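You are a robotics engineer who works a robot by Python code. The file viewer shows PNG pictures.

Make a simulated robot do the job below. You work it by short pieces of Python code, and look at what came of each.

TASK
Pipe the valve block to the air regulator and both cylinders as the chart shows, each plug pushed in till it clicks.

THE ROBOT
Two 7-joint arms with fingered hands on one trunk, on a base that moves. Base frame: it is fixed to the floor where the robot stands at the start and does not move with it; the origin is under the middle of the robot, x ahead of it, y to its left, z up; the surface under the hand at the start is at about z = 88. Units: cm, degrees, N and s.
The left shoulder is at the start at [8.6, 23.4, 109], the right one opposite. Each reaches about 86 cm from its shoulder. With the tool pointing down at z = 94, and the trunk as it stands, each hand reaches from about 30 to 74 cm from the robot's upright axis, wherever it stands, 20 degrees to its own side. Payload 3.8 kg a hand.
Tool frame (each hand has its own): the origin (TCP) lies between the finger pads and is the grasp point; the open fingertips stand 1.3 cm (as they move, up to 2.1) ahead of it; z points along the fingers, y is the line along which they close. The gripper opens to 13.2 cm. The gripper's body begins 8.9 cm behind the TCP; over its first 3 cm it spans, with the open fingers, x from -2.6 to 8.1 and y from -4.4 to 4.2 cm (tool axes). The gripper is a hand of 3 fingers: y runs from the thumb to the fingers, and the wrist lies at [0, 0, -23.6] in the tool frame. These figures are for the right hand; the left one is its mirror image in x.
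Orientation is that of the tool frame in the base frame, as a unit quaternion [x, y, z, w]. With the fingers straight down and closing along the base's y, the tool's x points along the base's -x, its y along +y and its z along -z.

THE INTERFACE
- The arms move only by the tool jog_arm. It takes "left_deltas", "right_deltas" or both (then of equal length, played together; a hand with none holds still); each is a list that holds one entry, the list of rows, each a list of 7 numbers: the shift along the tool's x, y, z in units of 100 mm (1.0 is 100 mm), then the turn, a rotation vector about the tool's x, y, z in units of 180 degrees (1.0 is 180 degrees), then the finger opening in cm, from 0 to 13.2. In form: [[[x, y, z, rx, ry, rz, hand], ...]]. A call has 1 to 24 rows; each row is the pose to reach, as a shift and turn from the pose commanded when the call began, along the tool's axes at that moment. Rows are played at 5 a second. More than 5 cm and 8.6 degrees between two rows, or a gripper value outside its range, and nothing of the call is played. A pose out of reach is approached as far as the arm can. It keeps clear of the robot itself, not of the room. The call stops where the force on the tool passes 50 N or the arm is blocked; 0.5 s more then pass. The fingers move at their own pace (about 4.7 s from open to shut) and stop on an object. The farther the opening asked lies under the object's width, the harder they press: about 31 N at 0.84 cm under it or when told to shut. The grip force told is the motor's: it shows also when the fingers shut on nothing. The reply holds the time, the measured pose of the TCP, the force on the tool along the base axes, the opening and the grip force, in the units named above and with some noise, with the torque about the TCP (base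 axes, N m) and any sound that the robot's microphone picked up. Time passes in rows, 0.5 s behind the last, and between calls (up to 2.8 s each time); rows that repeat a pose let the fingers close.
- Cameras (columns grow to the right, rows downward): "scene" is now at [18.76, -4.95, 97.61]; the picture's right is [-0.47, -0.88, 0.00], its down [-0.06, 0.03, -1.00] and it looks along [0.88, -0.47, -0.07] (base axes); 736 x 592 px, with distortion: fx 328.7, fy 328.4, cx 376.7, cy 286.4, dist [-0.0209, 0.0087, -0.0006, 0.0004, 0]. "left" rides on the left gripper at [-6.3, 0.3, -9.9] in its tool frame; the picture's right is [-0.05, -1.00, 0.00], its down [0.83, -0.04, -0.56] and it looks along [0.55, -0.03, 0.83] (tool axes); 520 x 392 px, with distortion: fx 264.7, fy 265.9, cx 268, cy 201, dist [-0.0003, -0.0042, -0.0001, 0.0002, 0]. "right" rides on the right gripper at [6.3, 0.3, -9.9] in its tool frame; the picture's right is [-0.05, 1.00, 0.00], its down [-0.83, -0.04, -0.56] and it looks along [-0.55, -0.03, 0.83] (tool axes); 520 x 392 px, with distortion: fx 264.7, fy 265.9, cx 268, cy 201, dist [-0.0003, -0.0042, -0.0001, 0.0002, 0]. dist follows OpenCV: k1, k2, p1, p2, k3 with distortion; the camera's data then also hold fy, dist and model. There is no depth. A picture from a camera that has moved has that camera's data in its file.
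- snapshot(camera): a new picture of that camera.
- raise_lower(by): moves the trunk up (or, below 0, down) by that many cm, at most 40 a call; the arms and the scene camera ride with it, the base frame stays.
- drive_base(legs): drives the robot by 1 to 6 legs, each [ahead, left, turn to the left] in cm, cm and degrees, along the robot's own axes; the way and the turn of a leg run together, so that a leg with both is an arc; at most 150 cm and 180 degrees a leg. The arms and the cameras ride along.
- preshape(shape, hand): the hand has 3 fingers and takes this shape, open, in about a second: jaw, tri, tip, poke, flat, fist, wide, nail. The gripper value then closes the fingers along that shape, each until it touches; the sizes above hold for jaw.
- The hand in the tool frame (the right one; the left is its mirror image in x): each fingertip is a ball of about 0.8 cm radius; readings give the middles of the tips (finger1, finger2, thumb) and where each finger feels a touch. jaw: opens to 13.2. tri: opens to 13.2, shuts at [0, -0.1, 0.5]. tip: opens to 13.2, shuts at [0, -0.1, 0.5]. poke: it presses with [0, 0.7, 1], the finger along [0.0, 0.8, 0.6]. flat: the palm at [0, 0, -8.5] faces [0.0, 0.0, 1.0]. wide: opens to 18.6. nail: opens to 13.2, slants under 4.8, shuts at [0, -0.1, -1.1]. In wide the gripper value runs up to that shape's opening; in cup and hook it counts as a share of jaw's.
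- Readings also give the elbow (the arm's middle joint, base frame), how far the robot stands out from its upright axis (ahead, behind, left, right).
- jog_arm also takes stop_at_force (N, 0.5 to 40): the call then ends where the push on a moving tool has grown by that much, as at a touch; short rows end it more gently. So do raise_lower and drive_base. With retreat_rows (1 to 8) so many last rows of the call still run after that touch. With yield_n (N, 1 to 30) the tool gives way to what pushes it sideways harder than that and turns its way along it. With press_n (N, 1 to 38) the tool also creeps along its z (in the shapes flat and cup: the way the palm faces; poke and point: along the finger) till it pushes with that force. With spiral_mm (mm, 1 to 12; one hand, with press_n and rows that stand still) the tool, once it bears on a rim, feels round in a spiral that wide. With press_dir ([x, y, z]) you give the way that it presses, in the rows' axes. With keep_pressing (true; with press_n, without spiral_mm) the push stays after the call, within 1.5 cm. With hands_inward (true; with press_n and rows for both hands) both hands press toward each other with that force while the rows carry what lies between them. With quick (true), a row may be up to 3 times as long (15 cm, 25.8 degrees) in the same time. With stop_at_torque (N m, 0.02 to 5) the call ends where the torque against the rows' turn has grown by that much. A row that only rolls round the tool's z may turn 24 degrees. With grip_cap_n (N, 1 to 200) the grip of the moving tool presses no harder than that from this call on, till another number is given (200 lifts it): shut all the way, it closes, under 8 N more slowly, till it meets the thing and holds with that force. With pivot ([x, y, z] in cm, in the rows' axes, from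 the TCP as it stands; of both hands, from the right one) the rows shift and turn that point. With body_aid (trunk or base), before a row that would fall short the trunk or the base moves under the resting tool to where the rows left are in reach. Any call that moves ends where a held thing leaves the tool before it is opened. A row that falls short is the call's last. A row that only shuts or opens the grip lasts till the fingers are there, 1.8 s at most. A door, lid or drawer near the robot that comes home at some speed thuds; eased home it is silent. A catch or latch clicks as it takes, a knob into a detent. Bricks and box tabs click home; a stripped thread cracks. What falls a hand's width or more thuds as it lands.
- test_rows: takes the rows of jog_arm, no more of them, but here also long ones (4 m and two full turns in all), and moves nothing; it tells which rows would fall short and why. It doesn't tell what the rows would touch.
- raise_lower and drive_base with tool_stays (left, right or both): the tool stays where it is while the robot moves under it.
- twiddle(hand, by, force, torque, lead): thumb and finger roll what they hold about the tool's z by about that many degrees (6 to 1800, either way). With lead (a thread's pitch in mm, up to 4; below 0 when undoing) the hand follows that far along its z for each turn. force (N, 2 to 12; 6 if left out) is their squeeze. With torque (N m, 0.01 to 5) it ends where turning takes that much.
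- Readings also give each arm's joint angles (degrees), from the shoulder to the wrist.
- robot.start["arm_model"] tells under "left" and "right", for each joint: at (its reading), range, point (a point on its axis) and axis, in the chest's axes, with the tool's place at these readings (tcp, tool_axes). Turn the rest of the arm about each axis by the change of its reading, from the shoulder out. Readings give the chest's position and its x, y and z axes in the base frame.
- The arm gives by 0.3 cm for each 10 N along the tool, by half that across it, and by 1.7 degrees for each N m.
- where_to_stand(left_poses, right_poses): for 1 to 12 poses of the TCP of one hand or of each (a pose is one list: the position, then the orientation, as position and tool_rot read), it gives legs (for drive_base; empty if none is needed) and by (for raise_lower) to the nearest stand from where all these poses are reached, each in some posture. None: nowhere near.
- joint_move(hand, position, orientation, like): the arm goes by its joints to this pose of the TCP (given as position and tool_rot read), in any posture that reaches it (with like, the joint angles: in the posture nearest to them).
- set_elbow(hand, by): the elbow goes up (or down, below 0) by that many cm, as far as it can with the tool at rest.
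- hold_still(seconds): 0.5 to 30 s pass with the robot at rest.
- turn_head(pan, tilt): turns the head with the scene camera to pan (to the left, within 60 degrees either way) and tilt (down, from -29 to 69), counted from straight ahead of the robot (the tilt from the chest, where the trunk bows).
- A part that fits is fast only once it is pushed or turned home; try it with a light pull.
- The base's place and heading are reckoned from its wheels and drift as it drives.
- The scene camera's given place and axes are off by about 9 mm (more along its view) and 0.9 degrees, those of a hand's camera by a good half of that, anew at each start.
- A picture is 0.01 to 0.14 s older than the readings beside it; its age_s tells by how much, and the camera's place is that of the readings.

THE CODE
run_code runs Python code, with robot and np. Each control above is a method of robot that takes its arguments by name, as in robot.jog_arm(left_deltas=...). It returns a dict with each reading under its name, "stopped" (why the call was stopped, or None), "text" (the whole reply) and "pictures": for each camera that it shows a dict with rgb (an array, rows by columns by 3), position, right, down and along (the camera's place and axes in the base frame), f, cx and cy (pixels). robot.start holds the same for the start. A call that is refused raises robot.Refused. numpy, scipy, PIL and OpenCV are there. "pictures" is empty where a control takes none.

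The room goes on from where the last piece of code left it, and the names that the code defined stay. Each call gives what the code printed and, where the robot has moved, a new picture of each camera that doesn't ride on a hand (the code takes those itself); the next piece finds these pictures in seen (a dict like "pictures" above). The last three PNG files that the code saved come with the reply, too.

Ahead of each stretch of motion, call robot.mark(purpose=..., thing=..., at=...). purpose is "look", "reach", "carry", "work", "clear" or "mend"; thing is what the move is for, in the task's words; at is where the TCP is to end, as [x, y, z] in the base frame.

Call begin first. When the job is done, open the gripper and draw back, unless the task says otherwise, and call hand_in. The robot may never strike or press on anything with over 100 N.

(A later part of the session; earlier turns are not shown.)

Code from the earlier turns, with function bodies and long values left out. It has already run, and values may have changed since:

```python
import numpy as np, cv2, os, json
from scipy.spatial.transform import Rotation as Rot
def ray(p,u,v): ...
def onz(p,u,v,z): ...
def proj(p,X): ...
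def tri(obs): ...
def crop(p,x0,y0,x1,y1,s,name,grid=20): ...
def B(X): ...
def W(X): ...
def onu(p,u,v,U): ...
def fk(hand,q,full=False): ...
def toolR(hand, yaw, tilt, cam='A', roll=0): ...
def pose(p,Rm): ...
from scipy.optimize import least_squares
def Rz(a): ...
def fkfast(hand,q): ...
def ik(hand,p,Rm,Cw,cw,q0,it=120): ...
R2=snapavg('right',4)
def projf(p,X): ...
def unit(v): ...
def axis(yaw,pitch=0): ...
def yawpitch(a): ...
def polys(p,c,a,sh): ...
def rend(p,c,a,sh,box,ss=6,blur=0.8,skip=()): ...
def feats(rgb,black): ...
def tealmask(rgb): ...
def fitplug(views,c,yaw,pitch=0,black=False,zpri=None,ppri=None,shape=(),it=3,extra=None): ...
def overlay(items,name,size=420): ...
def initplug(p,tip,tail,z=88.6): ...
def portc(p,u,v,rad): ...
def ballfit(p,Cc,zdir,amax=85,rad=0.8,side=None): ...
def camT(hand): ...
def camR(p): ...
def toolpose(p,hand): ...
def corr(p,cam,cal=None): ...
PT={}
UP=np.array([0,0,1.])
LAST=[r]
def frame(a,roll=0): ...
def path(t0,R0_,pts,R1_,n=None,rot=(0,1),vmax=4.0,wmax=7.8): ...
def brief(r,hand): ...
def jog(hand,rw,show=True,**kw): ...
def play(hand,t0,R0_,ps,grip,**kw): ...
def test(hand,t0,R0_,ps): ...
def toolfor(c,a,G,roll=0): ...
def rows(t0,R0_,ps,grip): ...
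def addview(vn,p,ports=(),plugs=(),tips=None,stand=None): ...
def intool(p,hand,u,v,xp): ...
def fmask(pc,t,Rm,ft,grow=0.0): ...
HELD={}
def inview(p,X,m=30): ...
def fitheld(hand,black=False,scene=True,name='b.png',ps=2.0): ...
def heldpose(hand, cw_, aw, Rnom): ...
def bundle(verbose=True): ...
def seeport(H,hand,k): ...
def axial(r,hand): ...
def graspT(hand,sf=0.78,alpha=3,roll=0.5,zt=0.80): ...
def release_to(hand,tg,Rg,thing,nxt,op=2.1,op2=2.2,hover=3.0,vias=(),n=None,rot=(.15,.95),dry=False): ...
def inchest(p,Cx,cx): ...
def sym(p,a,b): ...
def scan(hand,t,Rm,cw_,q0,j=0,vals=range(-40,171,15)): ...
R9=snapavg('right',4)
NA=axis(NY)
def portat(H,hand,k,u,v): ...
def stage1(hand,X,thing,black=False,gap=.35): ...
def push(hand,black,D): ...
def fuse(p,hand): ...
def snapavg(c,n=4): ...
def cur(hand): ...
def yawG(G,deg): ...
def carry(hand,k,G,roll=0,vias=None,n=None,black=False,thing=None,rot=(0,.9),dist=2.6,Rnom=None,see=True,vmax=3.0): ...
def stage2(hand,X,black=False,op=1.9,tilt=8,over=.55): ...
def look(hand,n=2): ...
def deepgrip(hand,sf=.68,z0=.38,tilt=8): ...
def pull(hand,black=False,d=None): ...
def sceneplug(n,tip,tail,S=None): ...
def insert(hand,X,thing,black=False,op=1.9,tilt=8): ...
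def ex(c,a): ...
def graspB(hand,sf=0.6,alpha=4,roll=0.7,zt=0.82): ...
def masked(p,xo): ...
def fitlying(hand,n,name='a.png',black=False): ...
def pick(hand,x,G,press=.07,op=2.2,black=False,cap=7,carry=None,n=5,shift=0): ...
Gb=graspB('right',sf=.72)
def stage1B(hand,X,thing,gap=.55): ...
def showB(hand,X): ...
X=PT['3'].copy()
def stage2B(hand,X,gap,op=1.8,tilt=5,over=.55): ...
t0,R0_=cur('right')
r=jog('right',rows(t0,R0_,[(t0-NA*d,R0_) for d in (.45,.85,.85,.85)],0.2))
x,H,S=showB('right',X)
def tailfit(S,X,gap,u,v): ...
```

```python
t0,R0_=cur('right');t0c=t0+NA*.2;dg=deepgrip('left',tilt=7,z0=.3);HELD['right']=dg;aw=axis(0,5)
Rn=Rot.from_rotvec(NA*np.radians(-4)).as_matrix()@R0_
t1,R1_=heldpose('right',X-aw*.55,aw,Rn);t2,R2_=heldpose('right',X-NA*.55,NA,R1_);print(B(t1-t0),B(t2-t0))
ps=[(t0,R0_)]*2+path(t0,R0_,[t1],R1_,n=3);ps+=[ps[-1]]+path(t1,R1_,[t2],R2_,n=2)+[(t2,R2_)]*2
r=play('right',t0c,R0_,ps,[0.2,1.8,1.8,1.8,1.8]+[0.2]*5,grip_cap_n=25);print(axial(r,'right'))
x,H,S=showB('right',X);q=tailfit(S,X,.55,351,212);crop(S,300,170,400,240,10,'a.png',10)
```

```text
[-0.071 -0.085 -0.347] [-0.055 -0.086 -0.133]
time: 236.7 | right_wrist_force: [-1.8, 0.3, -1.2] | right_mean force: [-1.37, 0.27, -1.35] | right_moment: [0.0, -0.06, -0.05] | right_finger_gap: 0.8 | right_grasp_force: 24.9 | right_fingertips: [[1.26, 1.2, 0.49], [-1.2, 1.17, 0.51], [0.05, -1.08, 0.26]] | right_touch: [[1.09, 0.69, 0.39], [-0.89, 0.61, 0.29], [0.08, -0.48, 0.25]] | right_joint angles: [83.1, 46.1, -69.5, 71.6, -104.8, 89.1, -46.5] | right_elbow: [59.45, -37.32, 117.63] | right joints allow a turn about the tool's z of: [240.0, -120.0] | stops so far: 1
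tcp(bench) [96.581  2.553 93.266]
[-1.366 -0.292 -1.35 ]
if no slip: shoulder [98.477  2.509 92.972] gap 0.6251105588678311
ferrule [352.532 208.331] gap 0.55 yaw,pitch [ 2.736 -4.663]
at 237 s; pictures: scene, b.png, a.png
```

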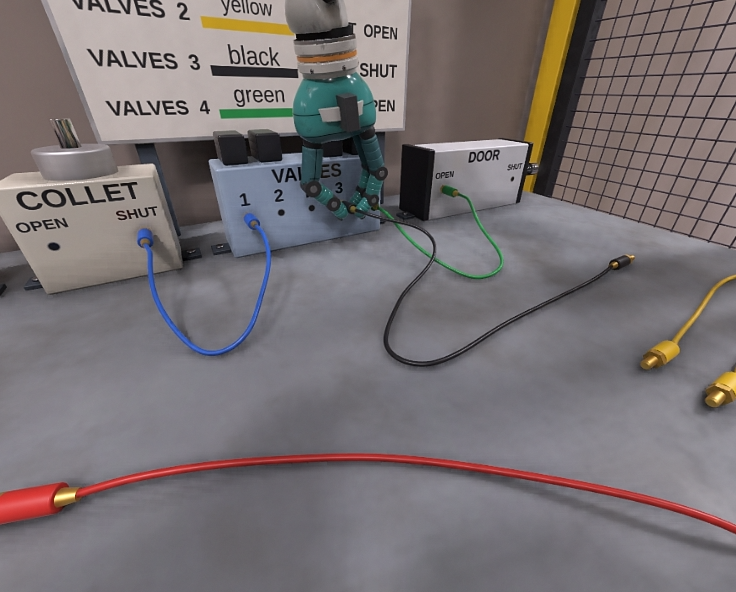

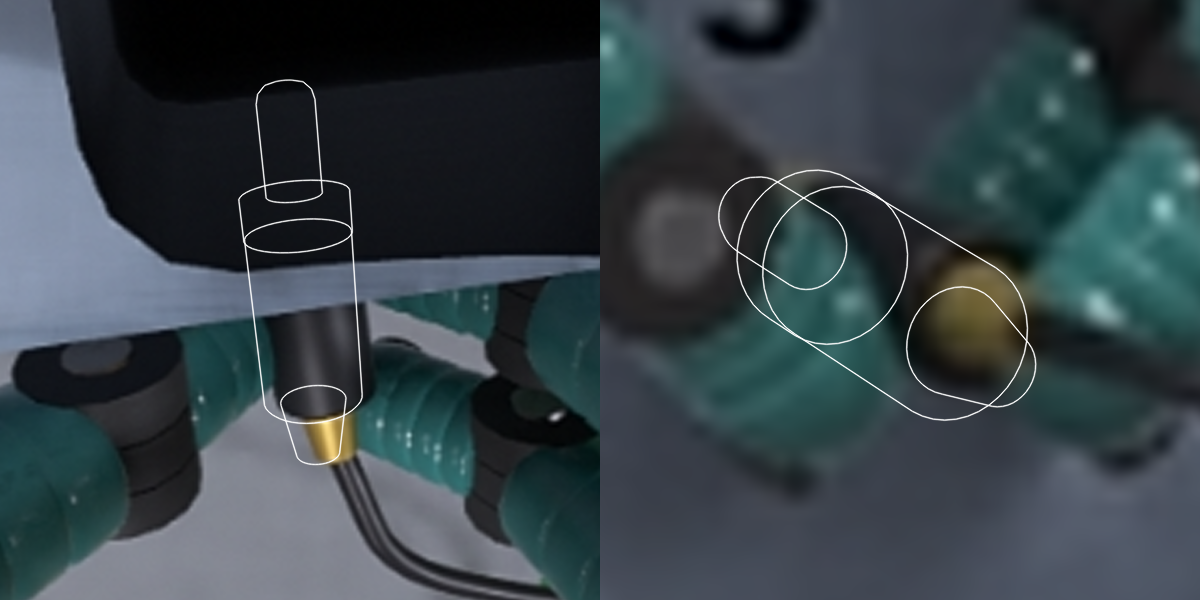

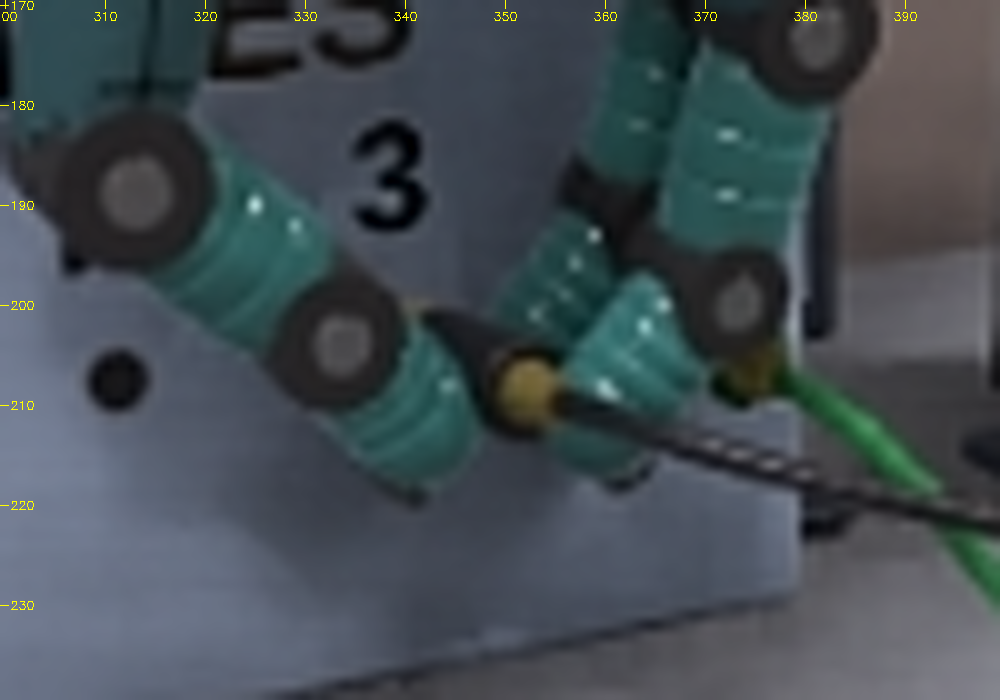

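```python
t0,R0_=cur('right');a=axis(2.5,-4.3);HELD['right']=(R0_.T@(X-a*.58-t0),R0_.T@a)
dR=Rot.from_rotvec(np.cross(a,NA)).as_matrix();t1=X+dR@(t0-X);R1_=dR@R0_
ps=path(t0,R0_,[t1],R1_,n=2)+[(t1+NA*d,R1_) for d in (.22,.46,.7,.92,1.1,1.1,1.1)]
robot.mark(purpose="work",thing="push the black plug home in VALVES 3",at=(t1+NA*.58).tolist())
r=play('right',t0,R0_,ps,0.2,stop_at_force=28);print(axial(r,'right'))
def pullB(hand):
    d=-axial(LAST[0],hand)[0]*.048+.3;t0,R0_=cur(hand)
    r=jog(hand,rows(t0,R0_,[(t0-NA*d*f,R0_) for f in (.5,1,1,1)],0.2),show=False);print('pull',axial(r,hand),r.get('heard'),r['stopped']);return r
if 'snap' in r['text'] and not r['stopped']: r=pullB('right')
x,H,S=showB('right',X);q=tailfit(S,X,0,350,209);crop(S,300,170,400,240,10,'a.png',10)
```

```text
time: 238.7 | right_wrist_force: [-10.7, 4.8, 0.8] | right_mean force: [-10.56, 4.98, 0.32] | right_moment: [0.0, 0.02, -0.03] | right_finger_gap: 0.84 | right_grasp_force: 25.0 | right_fingertips: [[1.26, 1.2, 0.49], [-1.2, 1.17, 0.51], [0.05, -1.08, 0.26]] | right_touch: [[1.15, 0.77, 0.41], [-0.84, 0.82, 0.43], [0.06, -0.53, 0.33]] | right_joint angles: [82.5, 46.6, -69.7, 73.7, -107.6, 86.7, -41.9] | right_elbow: [59.21, -37.84, 117.57] | right joints allow a turn about the tool's z of: [240.0, -130.0] | heard: snap | stops so far: 1
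tcp(bench) [97.188  2.652 93.061]
[-11.668   0.417   0.32 ]
pull [5.113 0.179 0.36 ] None None
if no slip: shoulder [99.122  2.537 92.93 ] gap -0.01925207541260418
ferrule [349.652 208.414] gap 0 yaw,pitch [-0.271 -2.977]
at 240 s; pictures: scene, b.png, a.png
```

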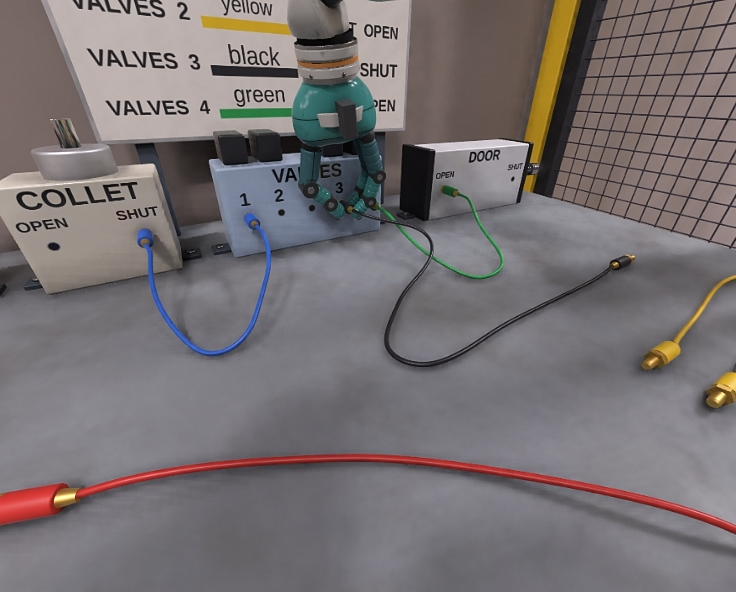

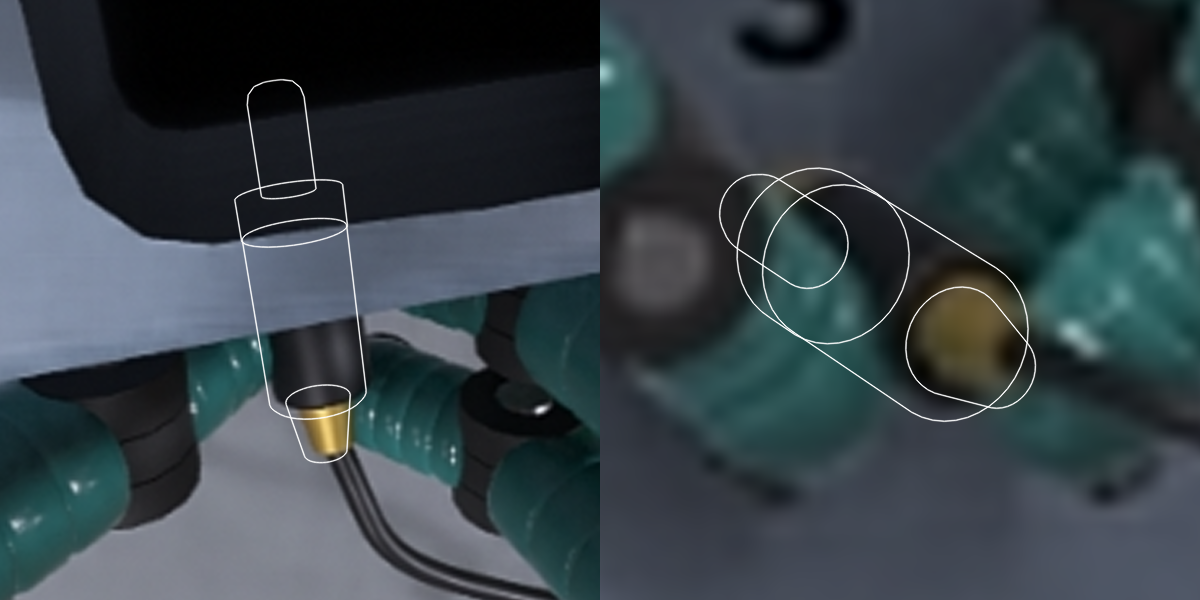

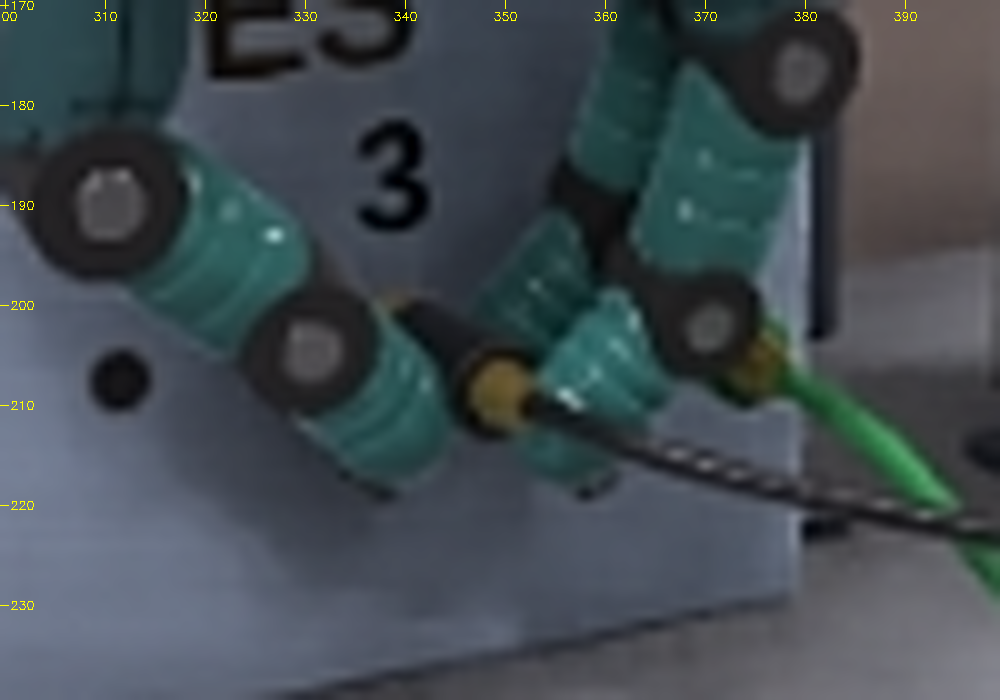

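```python
def release_to(hand,tg,Rg,thing,nxt,op=2.1,op2=2.2,hover=3.0,vias=(),n=None,rot=(.15,.95),dry=False):
    t0,R0_=cur(hand);t0c=t0-NA*.043*axial(LAST[0],hand)[0];zz=-R0_[:,2];zz=unit(zz-NA*(zz@NA))
    v1=t0+zz*2.2-NA*.3;v2=t0+zz*3.8-NA*3.5
    ps=path(t0,R0_,[v1,v2]+[W(v) for v in vias]+[tg+UP*hover],Rg,n=n,rot=rot,vmax=3.2);tx=test(hand,t0c,R0_,ps+[(tg,Rg)]);print(len(ps),tx.split('\n')[0])
    if dry or 'fall short' in tx: return
    robot.mark(purpose="clear",thing=thing,at=v2.tolist());jog(hand,[[0,0,0,0,0,0,op]],show=False);print('opened',LAST[0][hand+'_finger_gap'],LAST[0].get(hand+'_touch'))
    assert LAST[0][hand+'_finger_gap']>1.45
    robot.mark(purpose="reach",thing=nxt,at=tg.tolist())
    return play(hand,t0c,R0_,ps,[op]*4+[op2]*(len(ps)-4))
x=sceneplug('k1',(634.5,257),(612.5,266))
tg,Rg=toolfor(x[:3],axis(x[3]),Gb)
r=release_to('right',tg,Rg,"black plug in VALVES 3","black hose's second plug",op=1.8)
x=fitlying('right','k1')
```

```text
k1 [ 74.673 -25.181  88.64 ] [-88.555  -0.004]
21 every row is in reach
opened 1.83 None
time: 247.2 | right_wrist_force: [-0.4, 0.2, -0.1] | right_moment: [0.01, -0.01, -0.02] | right_finger_gap: 2.2 | right_grasp_force: 0.0 | right_fingertips: [[1.24, 1.97, 0.44], [-1.16, 1.86, 0.62], [0.07, -1.96, 0.42]] | right_joint angles: [53.1, 98.6, -58.2, 105.0, -86.1, 76.3, 20.0] | right_elbow: [31.5, -44.79, 124.12] | right joints allow a turn about the tool's z of: [150.0, -190.0] | stops so far: 1
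tcp(bench) [ 74.604 -23.18   92.843]
k1 [ 74.933 -25.267  88.64 ] [-89.472   0.062] moved [ 0.26  -0.087  0.   ] -0.9
at 247 s; pictures: scene, c.png, a.png, b.png
```

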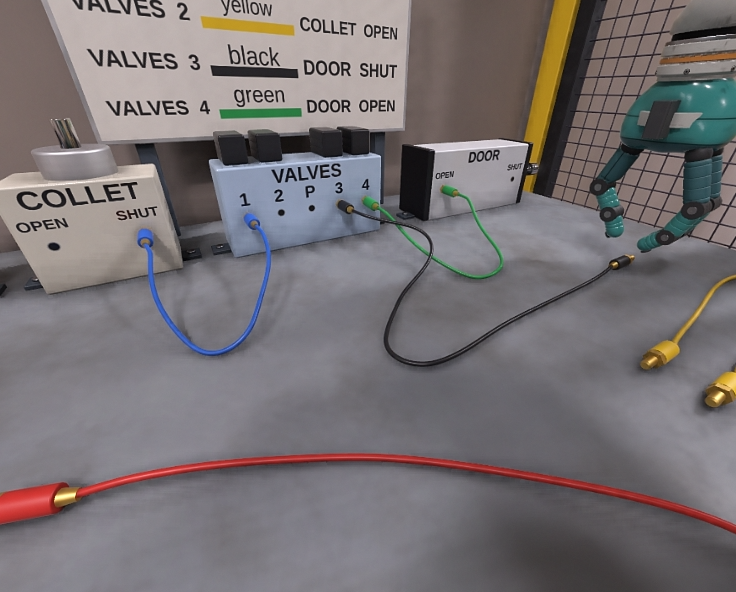

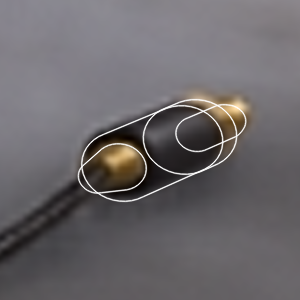

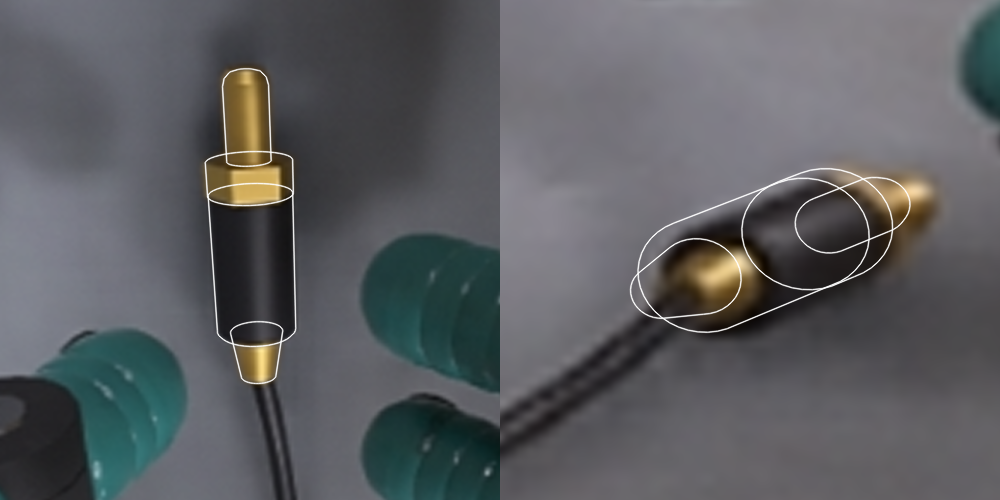

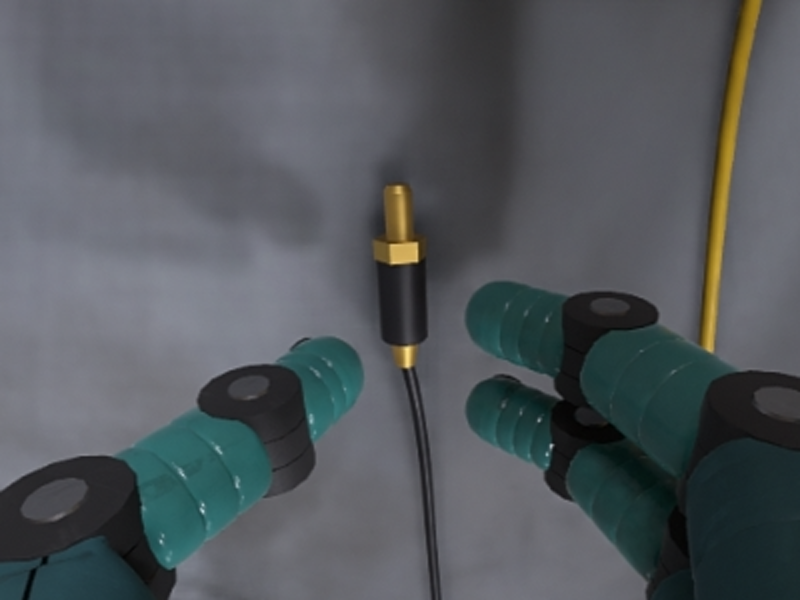

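```python
S=snapavg('scene',5);Sc=corr(S,'scene');u,v=projf(Sc,PT['DS'])[0];dDS=np.array(portc(S,u,v,5)[:2])-[u,v];print('DS in scene',u,v,dDS)
ti,Ri=toolfor(PT['DS'],NA,Gb,-22)
r=pick('right',x,yawG(Gb,-3),carry=("black hose's second plug to DOOR SHUT",ti),n=5)
if not r['stopped'] and r['right_finger_gap']>.55 and r['right_position'][2]>90.5:
    H,_=carry('right','DS',Gb,-22,[[81,-28,93.3],[89,-30.8,93.8]],n=16,thing="black hose's second plug to DOOR SHUT",rot=(0,.9),dist=2.6,see=False)
    S=snapavg('scene',5);crop(S,470,145,570,215,12,'a.png',10);print(B(PT['DS']))
```

```text
DS in scene 512.076092689367 178.60501367065345 [-0.107  0.017]
time: 250.5 | right_wrist_force: [-1.3, 1.6, 6.9] | right_mean force: [-2.69, 1.0, 6.15] | right_moment: [0.09, 0.03, 0.03] | right_finger_gap: 0.78 | right_grasp_force: 7.1 | right_fingertips: [[1.16, 1.18, 0.42], [-1.2, 1.27, 0.64], [-0.06, -1.24, 0.43]] | right_touch: [[1.09, 0.64, 0.7], [-1.41, 1.04, 1.26], [-0.02, -0.62, 0.55]] | right_joint angles: [50.7, 95.6, -59.6, 102.9, -88.5, 73.4, 23.5] | right_elbow: [32.5, -45.42, 122.37] | right joints allow a turn about the tool's z of: [140.0, -190.0] | stops so far: 1
tcp(bench) [ 74.72  -23.298  89.584]
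time: 251.5 | right_wrist_force: [-0.6, -0.2, -0.1] | right_moment: [0.01, 0.01, -0.05] | right_finger_gap: 0.67 | right_grasp_force: 5.2 | right_fingertips: [[1.23, 1.18, 0.54], [-1.23, 1.17, 0.55], [-0.01, -1.33, 0.38]] | right_touch: [[1.09, 0.49, 0.73], [-0.83, 0.74, 0.66], [-0.1, -0.6, 0.76]] | right_joint angles: [51.6, 96.9, -58.6, 103.6, -87.3, 74.9, 23.3] | right_elbow: [32.28, -45.11, 123.3] | right joints allow a turn about the tool's z of: [140.0, -190.0] | stops so far: 1
tcp(bench) [ 74.721 -23.381  91.15 ]
held: shoulder [ 74.861 -25.453  90.336] yaw,pitch [-85.654   0.763] in tool [ 2.006 -0.223  0.95 ] [ 0.993 -0.11   0.053]
16 every row is in reach
time: 255.8 | right_wrist_force: [-0.3, -0.1, 0.1] | right_moment: [0.01, -0.01, 0.02] | right_finger_gap: 0.67 | right_grasp_force: 4.6 | right_fingertips: [[1.23, 0.96, 0.34], [-1.14, 1.13, 0.54], [-0.01, -1.33, 0.38]] | right_touch: [[1.09, 0.47, 0.76], [-0.79, 0.66, 0.68], [0.12, -0.68, 0.66]] | right_joint angles: [75.3, 63.6, -68.9, 50.0, -111.0, 82.4, -79.8] | right_elbow: [50.37, -43.32, 117.87] | right joints allow a turn about the tool's z of: [260.0, -90.0] | stops so far: 1
tcp(bench) [ 94.494 -31.307  93.663]
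aim [ 94.445 -31.186  93.776]
held: shoulder [ 96.565 -31.615  92.885] yaw,pitch [ 0.997 -0.04 ] in tool [ 2.009 -0.252  0.943] [ 0.991 -0.128  0.046]
[ 99.111 -31.514  93.001]
at 256 s; pictures: scene, b.png, a.png
```

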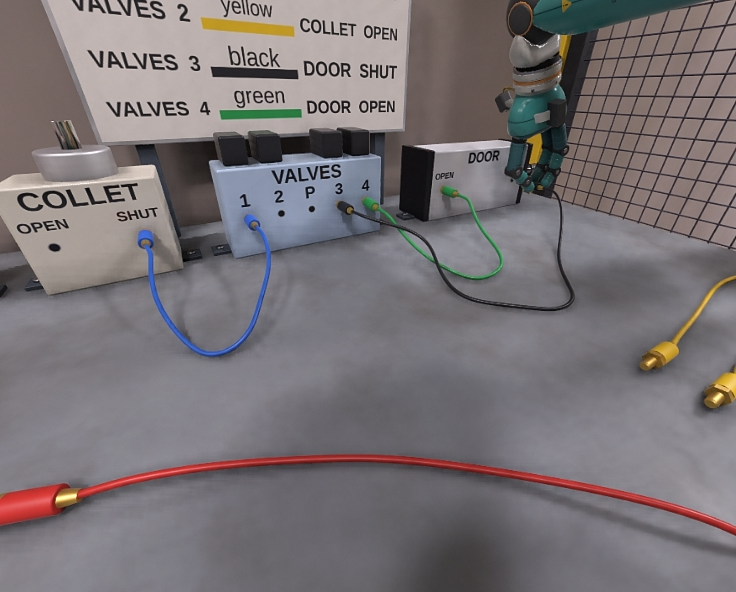

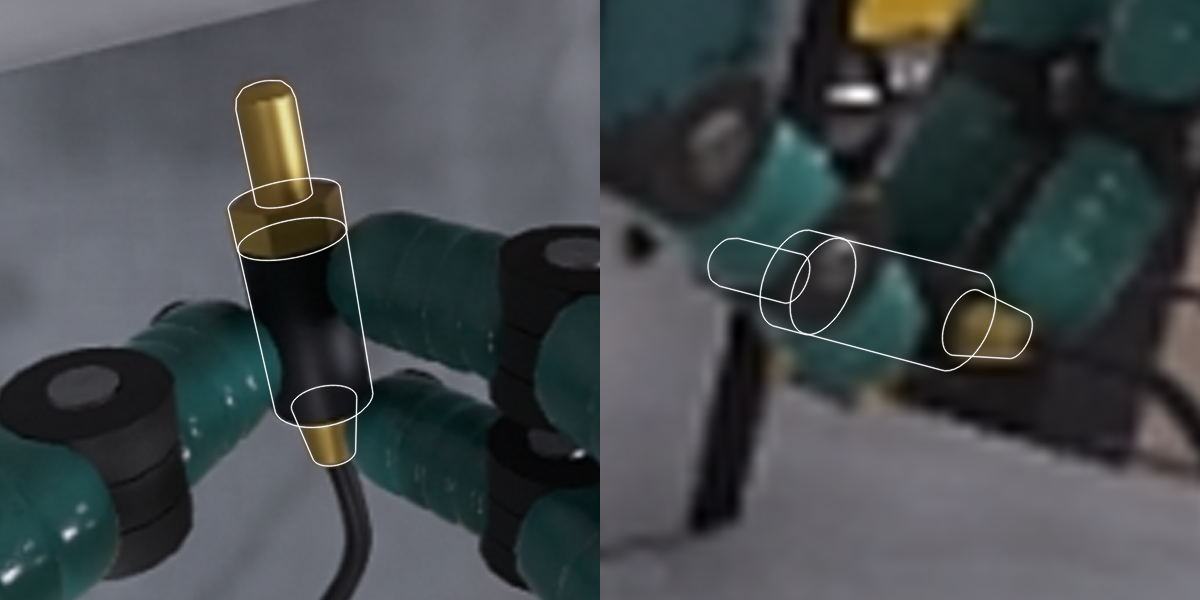

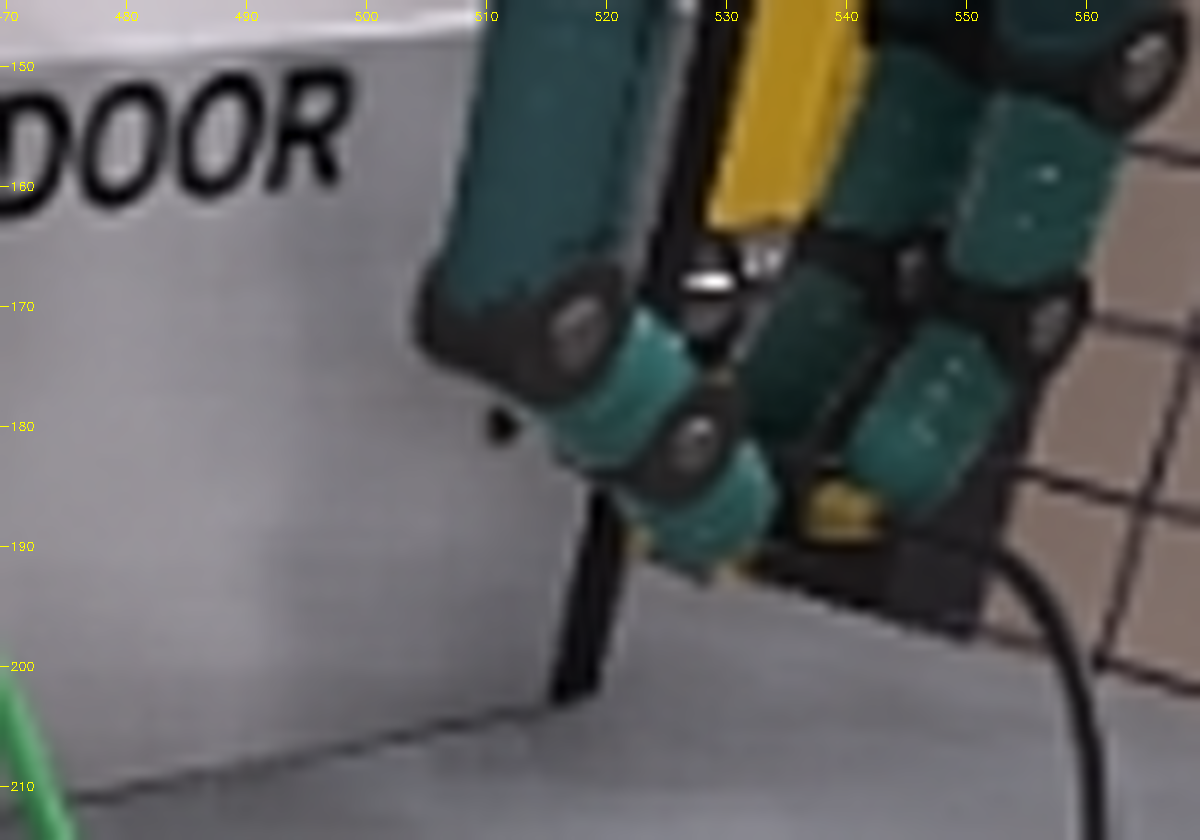

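```python
X=PT['DS'].copy();x,H,S=stage1B('right',X,"push the black plug into DOOR SHUT")
crop(S,470,145,570,215,10,'a.png',10)
```

```text
time: 258.2 | right_wrist_force: [-7.6, 4.0, 0.5] | right_mean force: [-6.53, 3.89, 0.15] | right_moment: [0.06, 0.0, -0.06] | right_finger_gap: 0.77 | right_grasp_force: 7.4 | right_fingertips: [[1.23, 0.96, 0.34], [-1.14, 1.13, 0.54], [0.07, -1.23, 0.43]] | right_touch: [[0.98, 0.5, 0.67], [-0.81, 0.78, 0.76], [0.11, -0.55, 0.75]] | right_joint angles: [78.0, 57.6, -69.5, 38.4, -111.4, 82.0, -84.1] | right_elbow: [53.62, -41.78, 117.59] | right joints allow a turn about the tool's z of: [260.0, -90.0] | stops so far: 1
tcp(bench) [ 96.069 -31.275  93.821]
force [-7.534  1.003  0.15 ]
if no slip: shoulder [ 98.126 -31.632  93.027] gap 0.9849838045421222
at 258 s; pictures: scene, b.png, a.png
```

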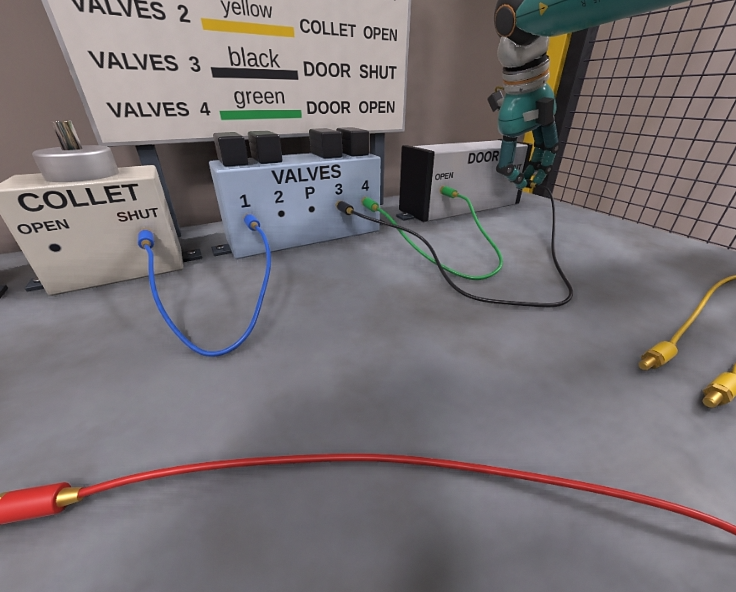

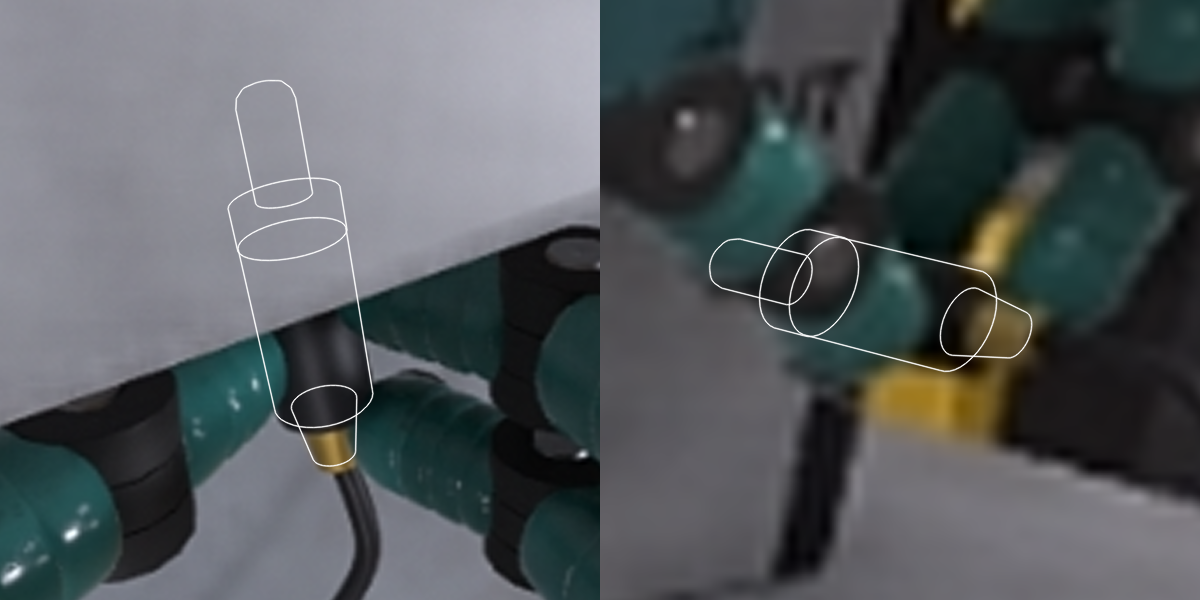

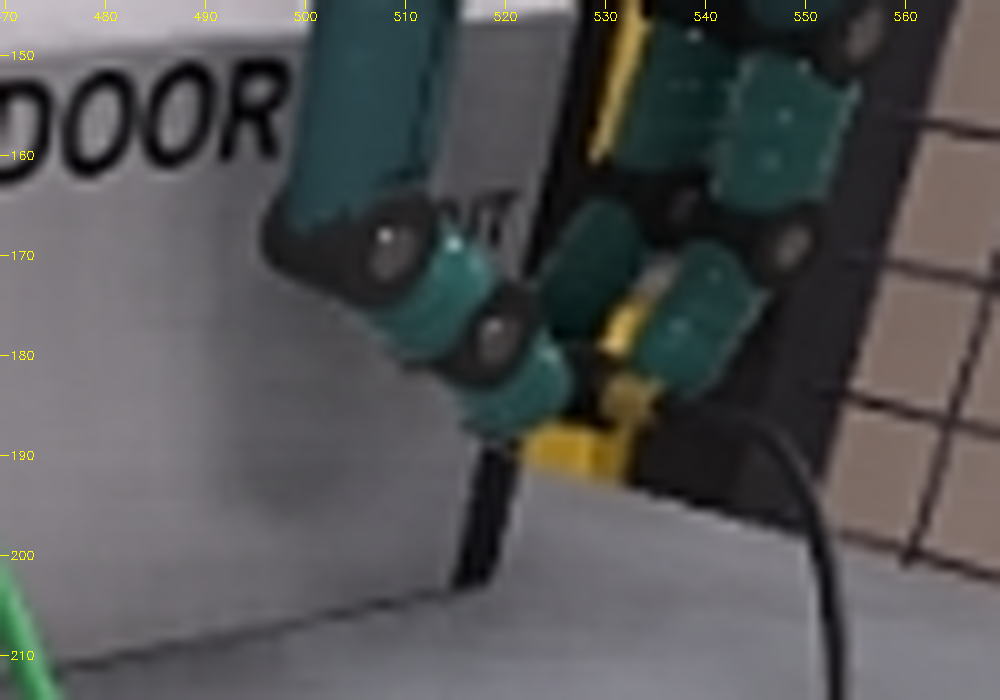

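```python
H=snapavg('right',3);crop(H,0,0,520,300,2,'a.png',20);crop(R2,110,235,200,345,9,'b.png',5)
```

```text
at 258 s; pictures: a.png, b.png
```

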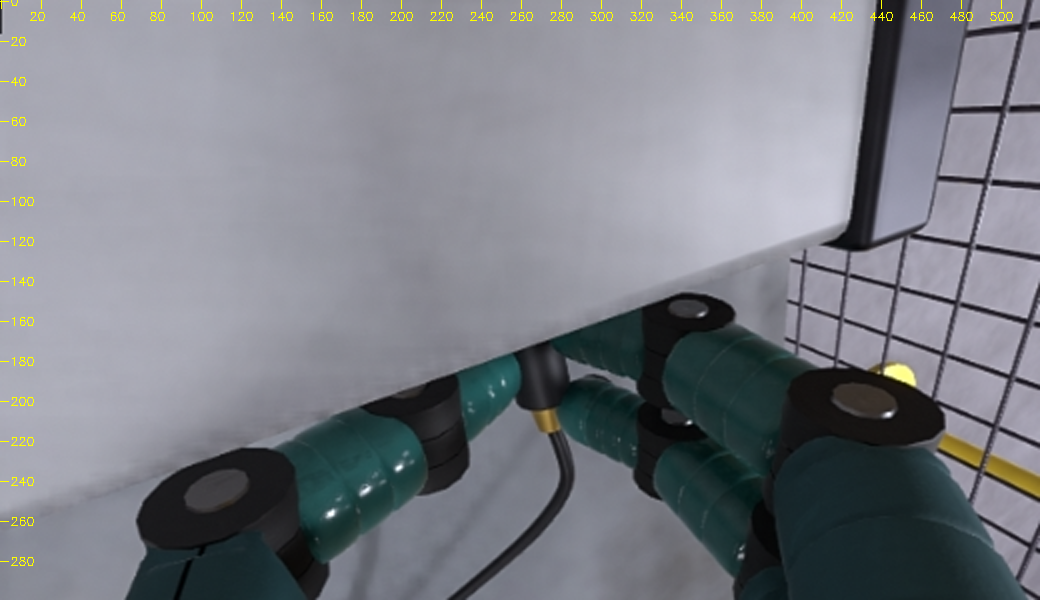

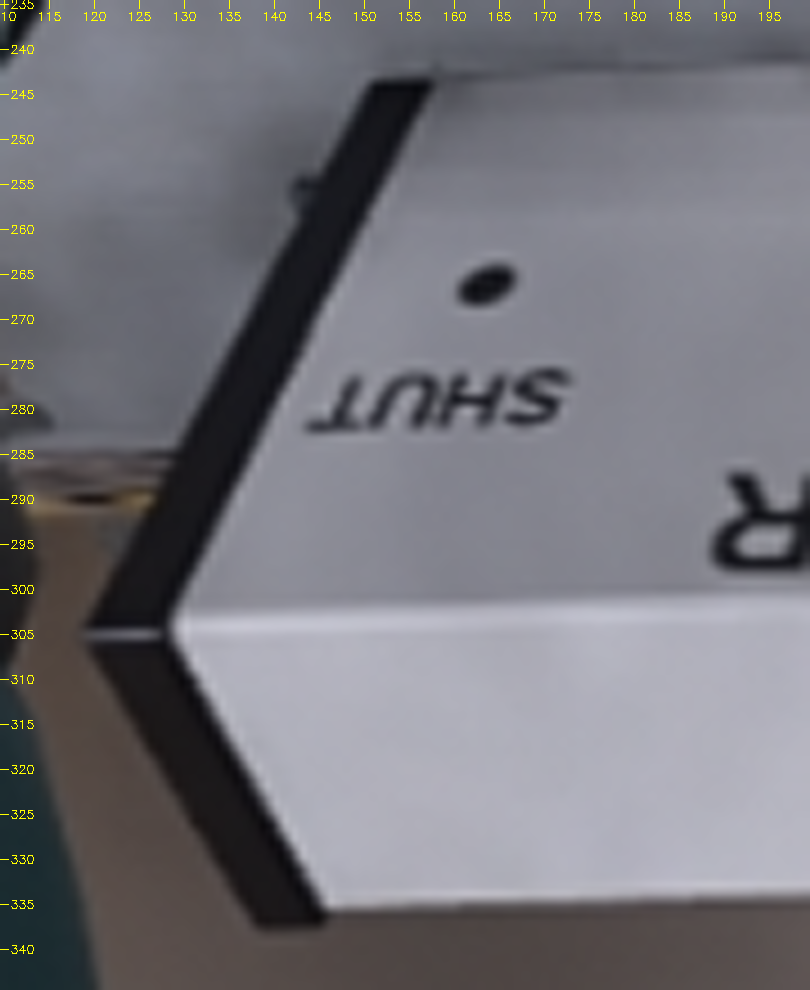

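```python
p2=corr(R2,'right');U2=B(onz(p2,163.62,266.27,93.0))[0];A=onu(p2,163.62,266.27,U2);print('port',A)
def edge_x(p,row,x0,x1):
    g=p['rgb'][row,x0:x1].astype(float).mean(-1);m=(g[:2].mean()+g[-2:].mean())/2;k=np.where(np.diff(np.sign(g-m)))[0][0];return x0+k+(m-g[k])/(g[k+1]-g[k])
for row,xc in [(255,152),(266,147),(290,135),(298,131)]: u=edge_x(R2,row,xc-4,xc+5);print('cap edge',onu(p2,u,row,U2)-A)
print('top edge',onu(p2,160,303,U2+.05))
pc=corr(H,'right')
for zt in (98.45,98.55):
    print(zt,[B(onz(pc,edge_x(H,row,xc-6,xc+5),row,zt)).round(2) for row,xc in [(20,434),(60,430),(100,426)]],[B(onz(pc,u,v,zt-.1)).round(2) for u,v in [(310,157.5),(250,179.5),(175,207)]])
Hc,Sc,t,Rm,H,S=look('right');print(B(t))
```

```text
port [ 99.306 -31.397  93.   ]
cap edge [ 0.    -2.427 -2.268]
cap edge [ 0.    -2.44  -0.171]
cap edge [ 0.    -2.408  3.809]
cap edge [ 0.    -2.392  4.982]
top edge [ 99.356 -29.958  98.793]
98.45 [array([101.23, -34.2 ,  98.45]), array([100.47, -34.2 ,  98.45]), array([ 99.6 , -34.2 ,  98.45])] [array([ 99.13, -30.97,  98.35]), array([ 99.11, -29.51,  98.35]), array([ 99.08, -27.92,  98.35])]
98.55 [array([101.23, -34.07,  98.55]), array([100.49, -34.08,  98.55]), array([ 99.64, -34.07,  98.55])] [array([ 99.17, -30.91,  98.45]), array([ 99.16, -29.48,  98.45]), array([ 99.13, -27.92,  98.45])]
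[ 96.069 -31.275  93.821]
at 258 s; pictures: none, as the robot has not moved
```

```python
print('top',onu(corr(S,'scene'),480,149.3,99.15),onu(corr(S,'scene'),495,148.3,99.15))
t0,R0_=cur('right');LV=np.cross(UP,NA)
ps=[(t0+NA*a+LV*b,R0_) for a,b in [(-.3,.05),(-.35,.2),(-.2,.2),(0,.2),(0,.2),(0,.2)]]
r=play('right',t0,R0_,ps,0.0,stop_at_force=8);print(axial(r,'right'));x,H,S=showB('right',X)
```

```text
top [ 99.15  -22.383  98.623] [ 99.15  -25.796  98.591]
time: 259.6 | right_wrist_force: [-6.2, 3.0, 0.4] | right_mean force: [-6.59, 3.76, 0.64] | right_moment: [0.01, 0.03, -0.06] | right_finger_gap: 0.76 | right_grasp_force: 7.3 | right_fingertips: [[1.14, 1.13, 0.34], [-1.14, 1.13, 0.54], [0.07, -1.23, 0.43]] | right_touch: [[1.11, 0.48, 0.63], [-0.78, 0.68, 0.72], [0.02, -0.62, 0.67]] | right_joint angles: [78.0, 57.6, -69.6, 38.9, -111.5, 82.2, -83.6] | right_elbow: [53.62, -41.78, 117.59] | right joints allow a turn about the tool's z of: [260.0, -90.0] | stops so far: 1
tcp(bench) [ 96.115 -31.103  93.872]
[-7.538  0.86   0.64 ]
if no slip: shoulder [ 98.174 -31.462  93.084] gap 0.9366488897780186
at 260 s; pictures: scene, b.png
```

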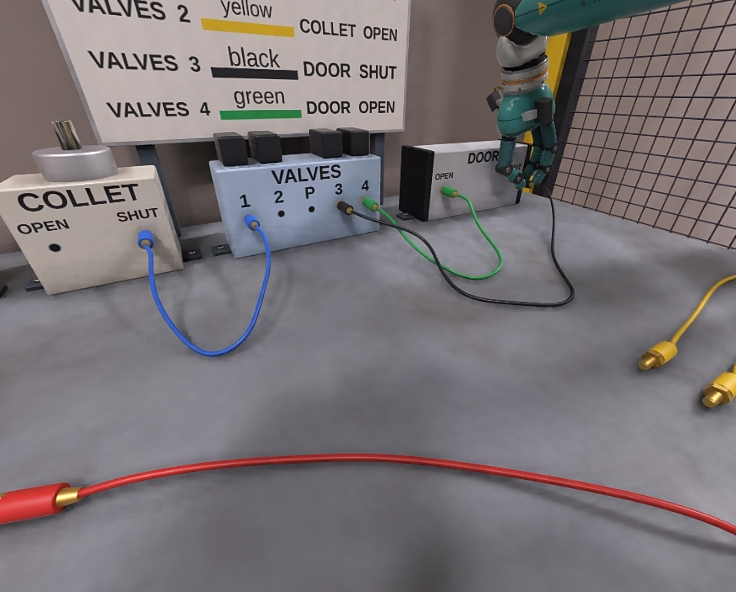

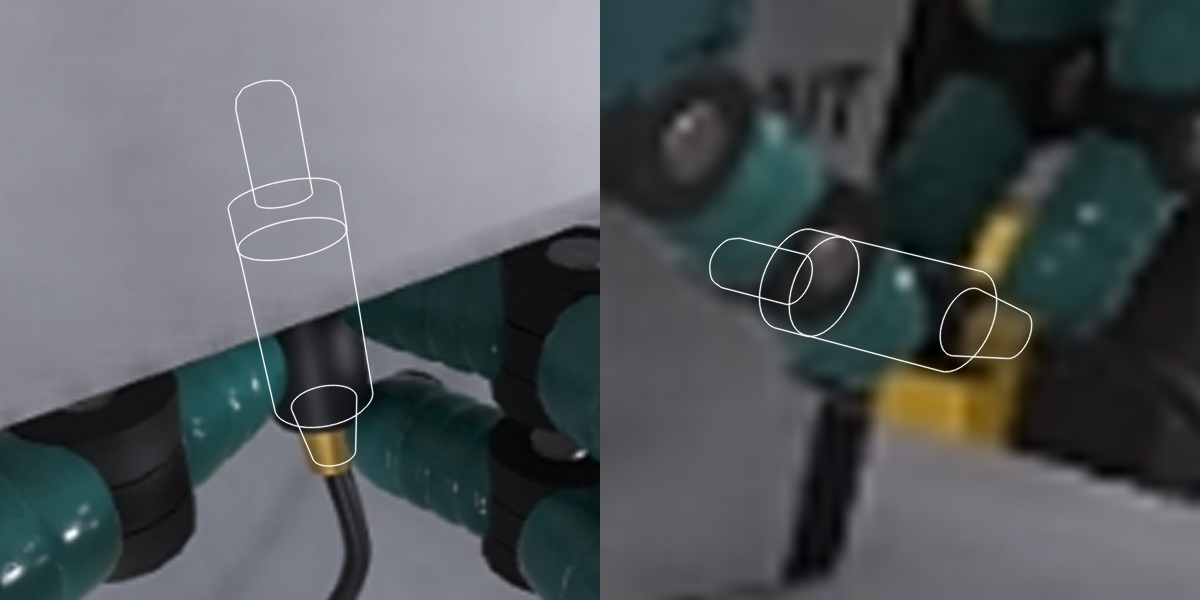

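```python
Hprev=H;t0,R0_=cur('right');robot.mark(purpose="mend",thing="black plug on the rim of DOOR SHUT: aim anew",at=(t0-NA*1.4).tolist())
r=play('right',t0,R0_,path(t0,R0_,[t0-NA*1.85],R0_,n=4),0.0)
c0,a0=HELD['right'];HELD['right']=(c0+[-.04,0,.08],a0)
x,H,S=fitheld('right',scene=False);crop(H,200,0,520,240,4,'a.png',20)
S=snapavg('scene',6);Sc=corr(S,'scene');crop(S,490,135,560,210,14,'c.png',5)
for k in ['2','P']:
    u,v=projf(Sc,PT[k])[0];print(k,np.array(portc(S,u,v,6)[:2])-[u,v])
print('DS px',projf(Sc,PT['DS']),'bottom in R2',onu(p2,170,242.2,U2))
for nm,p in [('R2',p2),('R9',corr(R9,'right')),('S',Sc)]:
    U=U2 if nm=='R2' else 99.11;zs=np.arange(98.2,99.3,.1);g=p['rgb'].astype(np.float32).mean(-1)
    print(nm,[int(np.mean([cv2.getRectSubPix(g,(1,1),tuple(projf(p,W([U,v,z]))[0]))[0,0] for v in np.arange(-19,-16,.25)])) for z in zs])
```

```text
time: 261.0 | right_wrist_force: [-0.2, -0.2, -1.1] | right_moment: [-0.04, 0.01, 0.01] | right_finger_gap: 0.22 | right_grasp_force: 0.1 | right_fingertips: [[1.21, 0.86, 0.48], [-1.16, 0.66, 0.39], [-0.03, -0.79, 0.35]] | right_joint angles: [75.7, 62.9, -69.2, 49.2, -110.9, 82.9, -79.0] | right_elbow: [51.06, -42.92, 118.1] | right joints allow a turn about the tool's z of: [260.0, -90.0] | stops so far: 1 | stopped in row 4 (right hand): the held thing left the tool; the commanded pose is now the measured one
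tcp(bench) [ 94.627 -31.022  93.709]
STOPPED stopped in row 4 (right hand): the held thing left the tool; the commanded pose is now the measured one
held: shoulder [ 96.323 -32.106  92.653] yaw,pitch [-38.472  -0.136] in tool [1.694 0.364 1.472] [0.838 0.467 0.282]
2 [-0.261  0.142]
P [-0.193  0.173]
DS px [[511.968 179.183]] bottom in R2 [ 99.306 -31.999  88.132]
R2 [154, 154, 153, 156, 168, 185, 199, 203, 199, 194, 193]
R9 [133, 132, 130, 130, 139, 155, 168, 180, 184, 180, 177]
S [134, 133, 132, 139, 162, 189, 197, 193, 192, 191, 191]
at 261 s; pictures: scene, b.png, a.png, c.png
```

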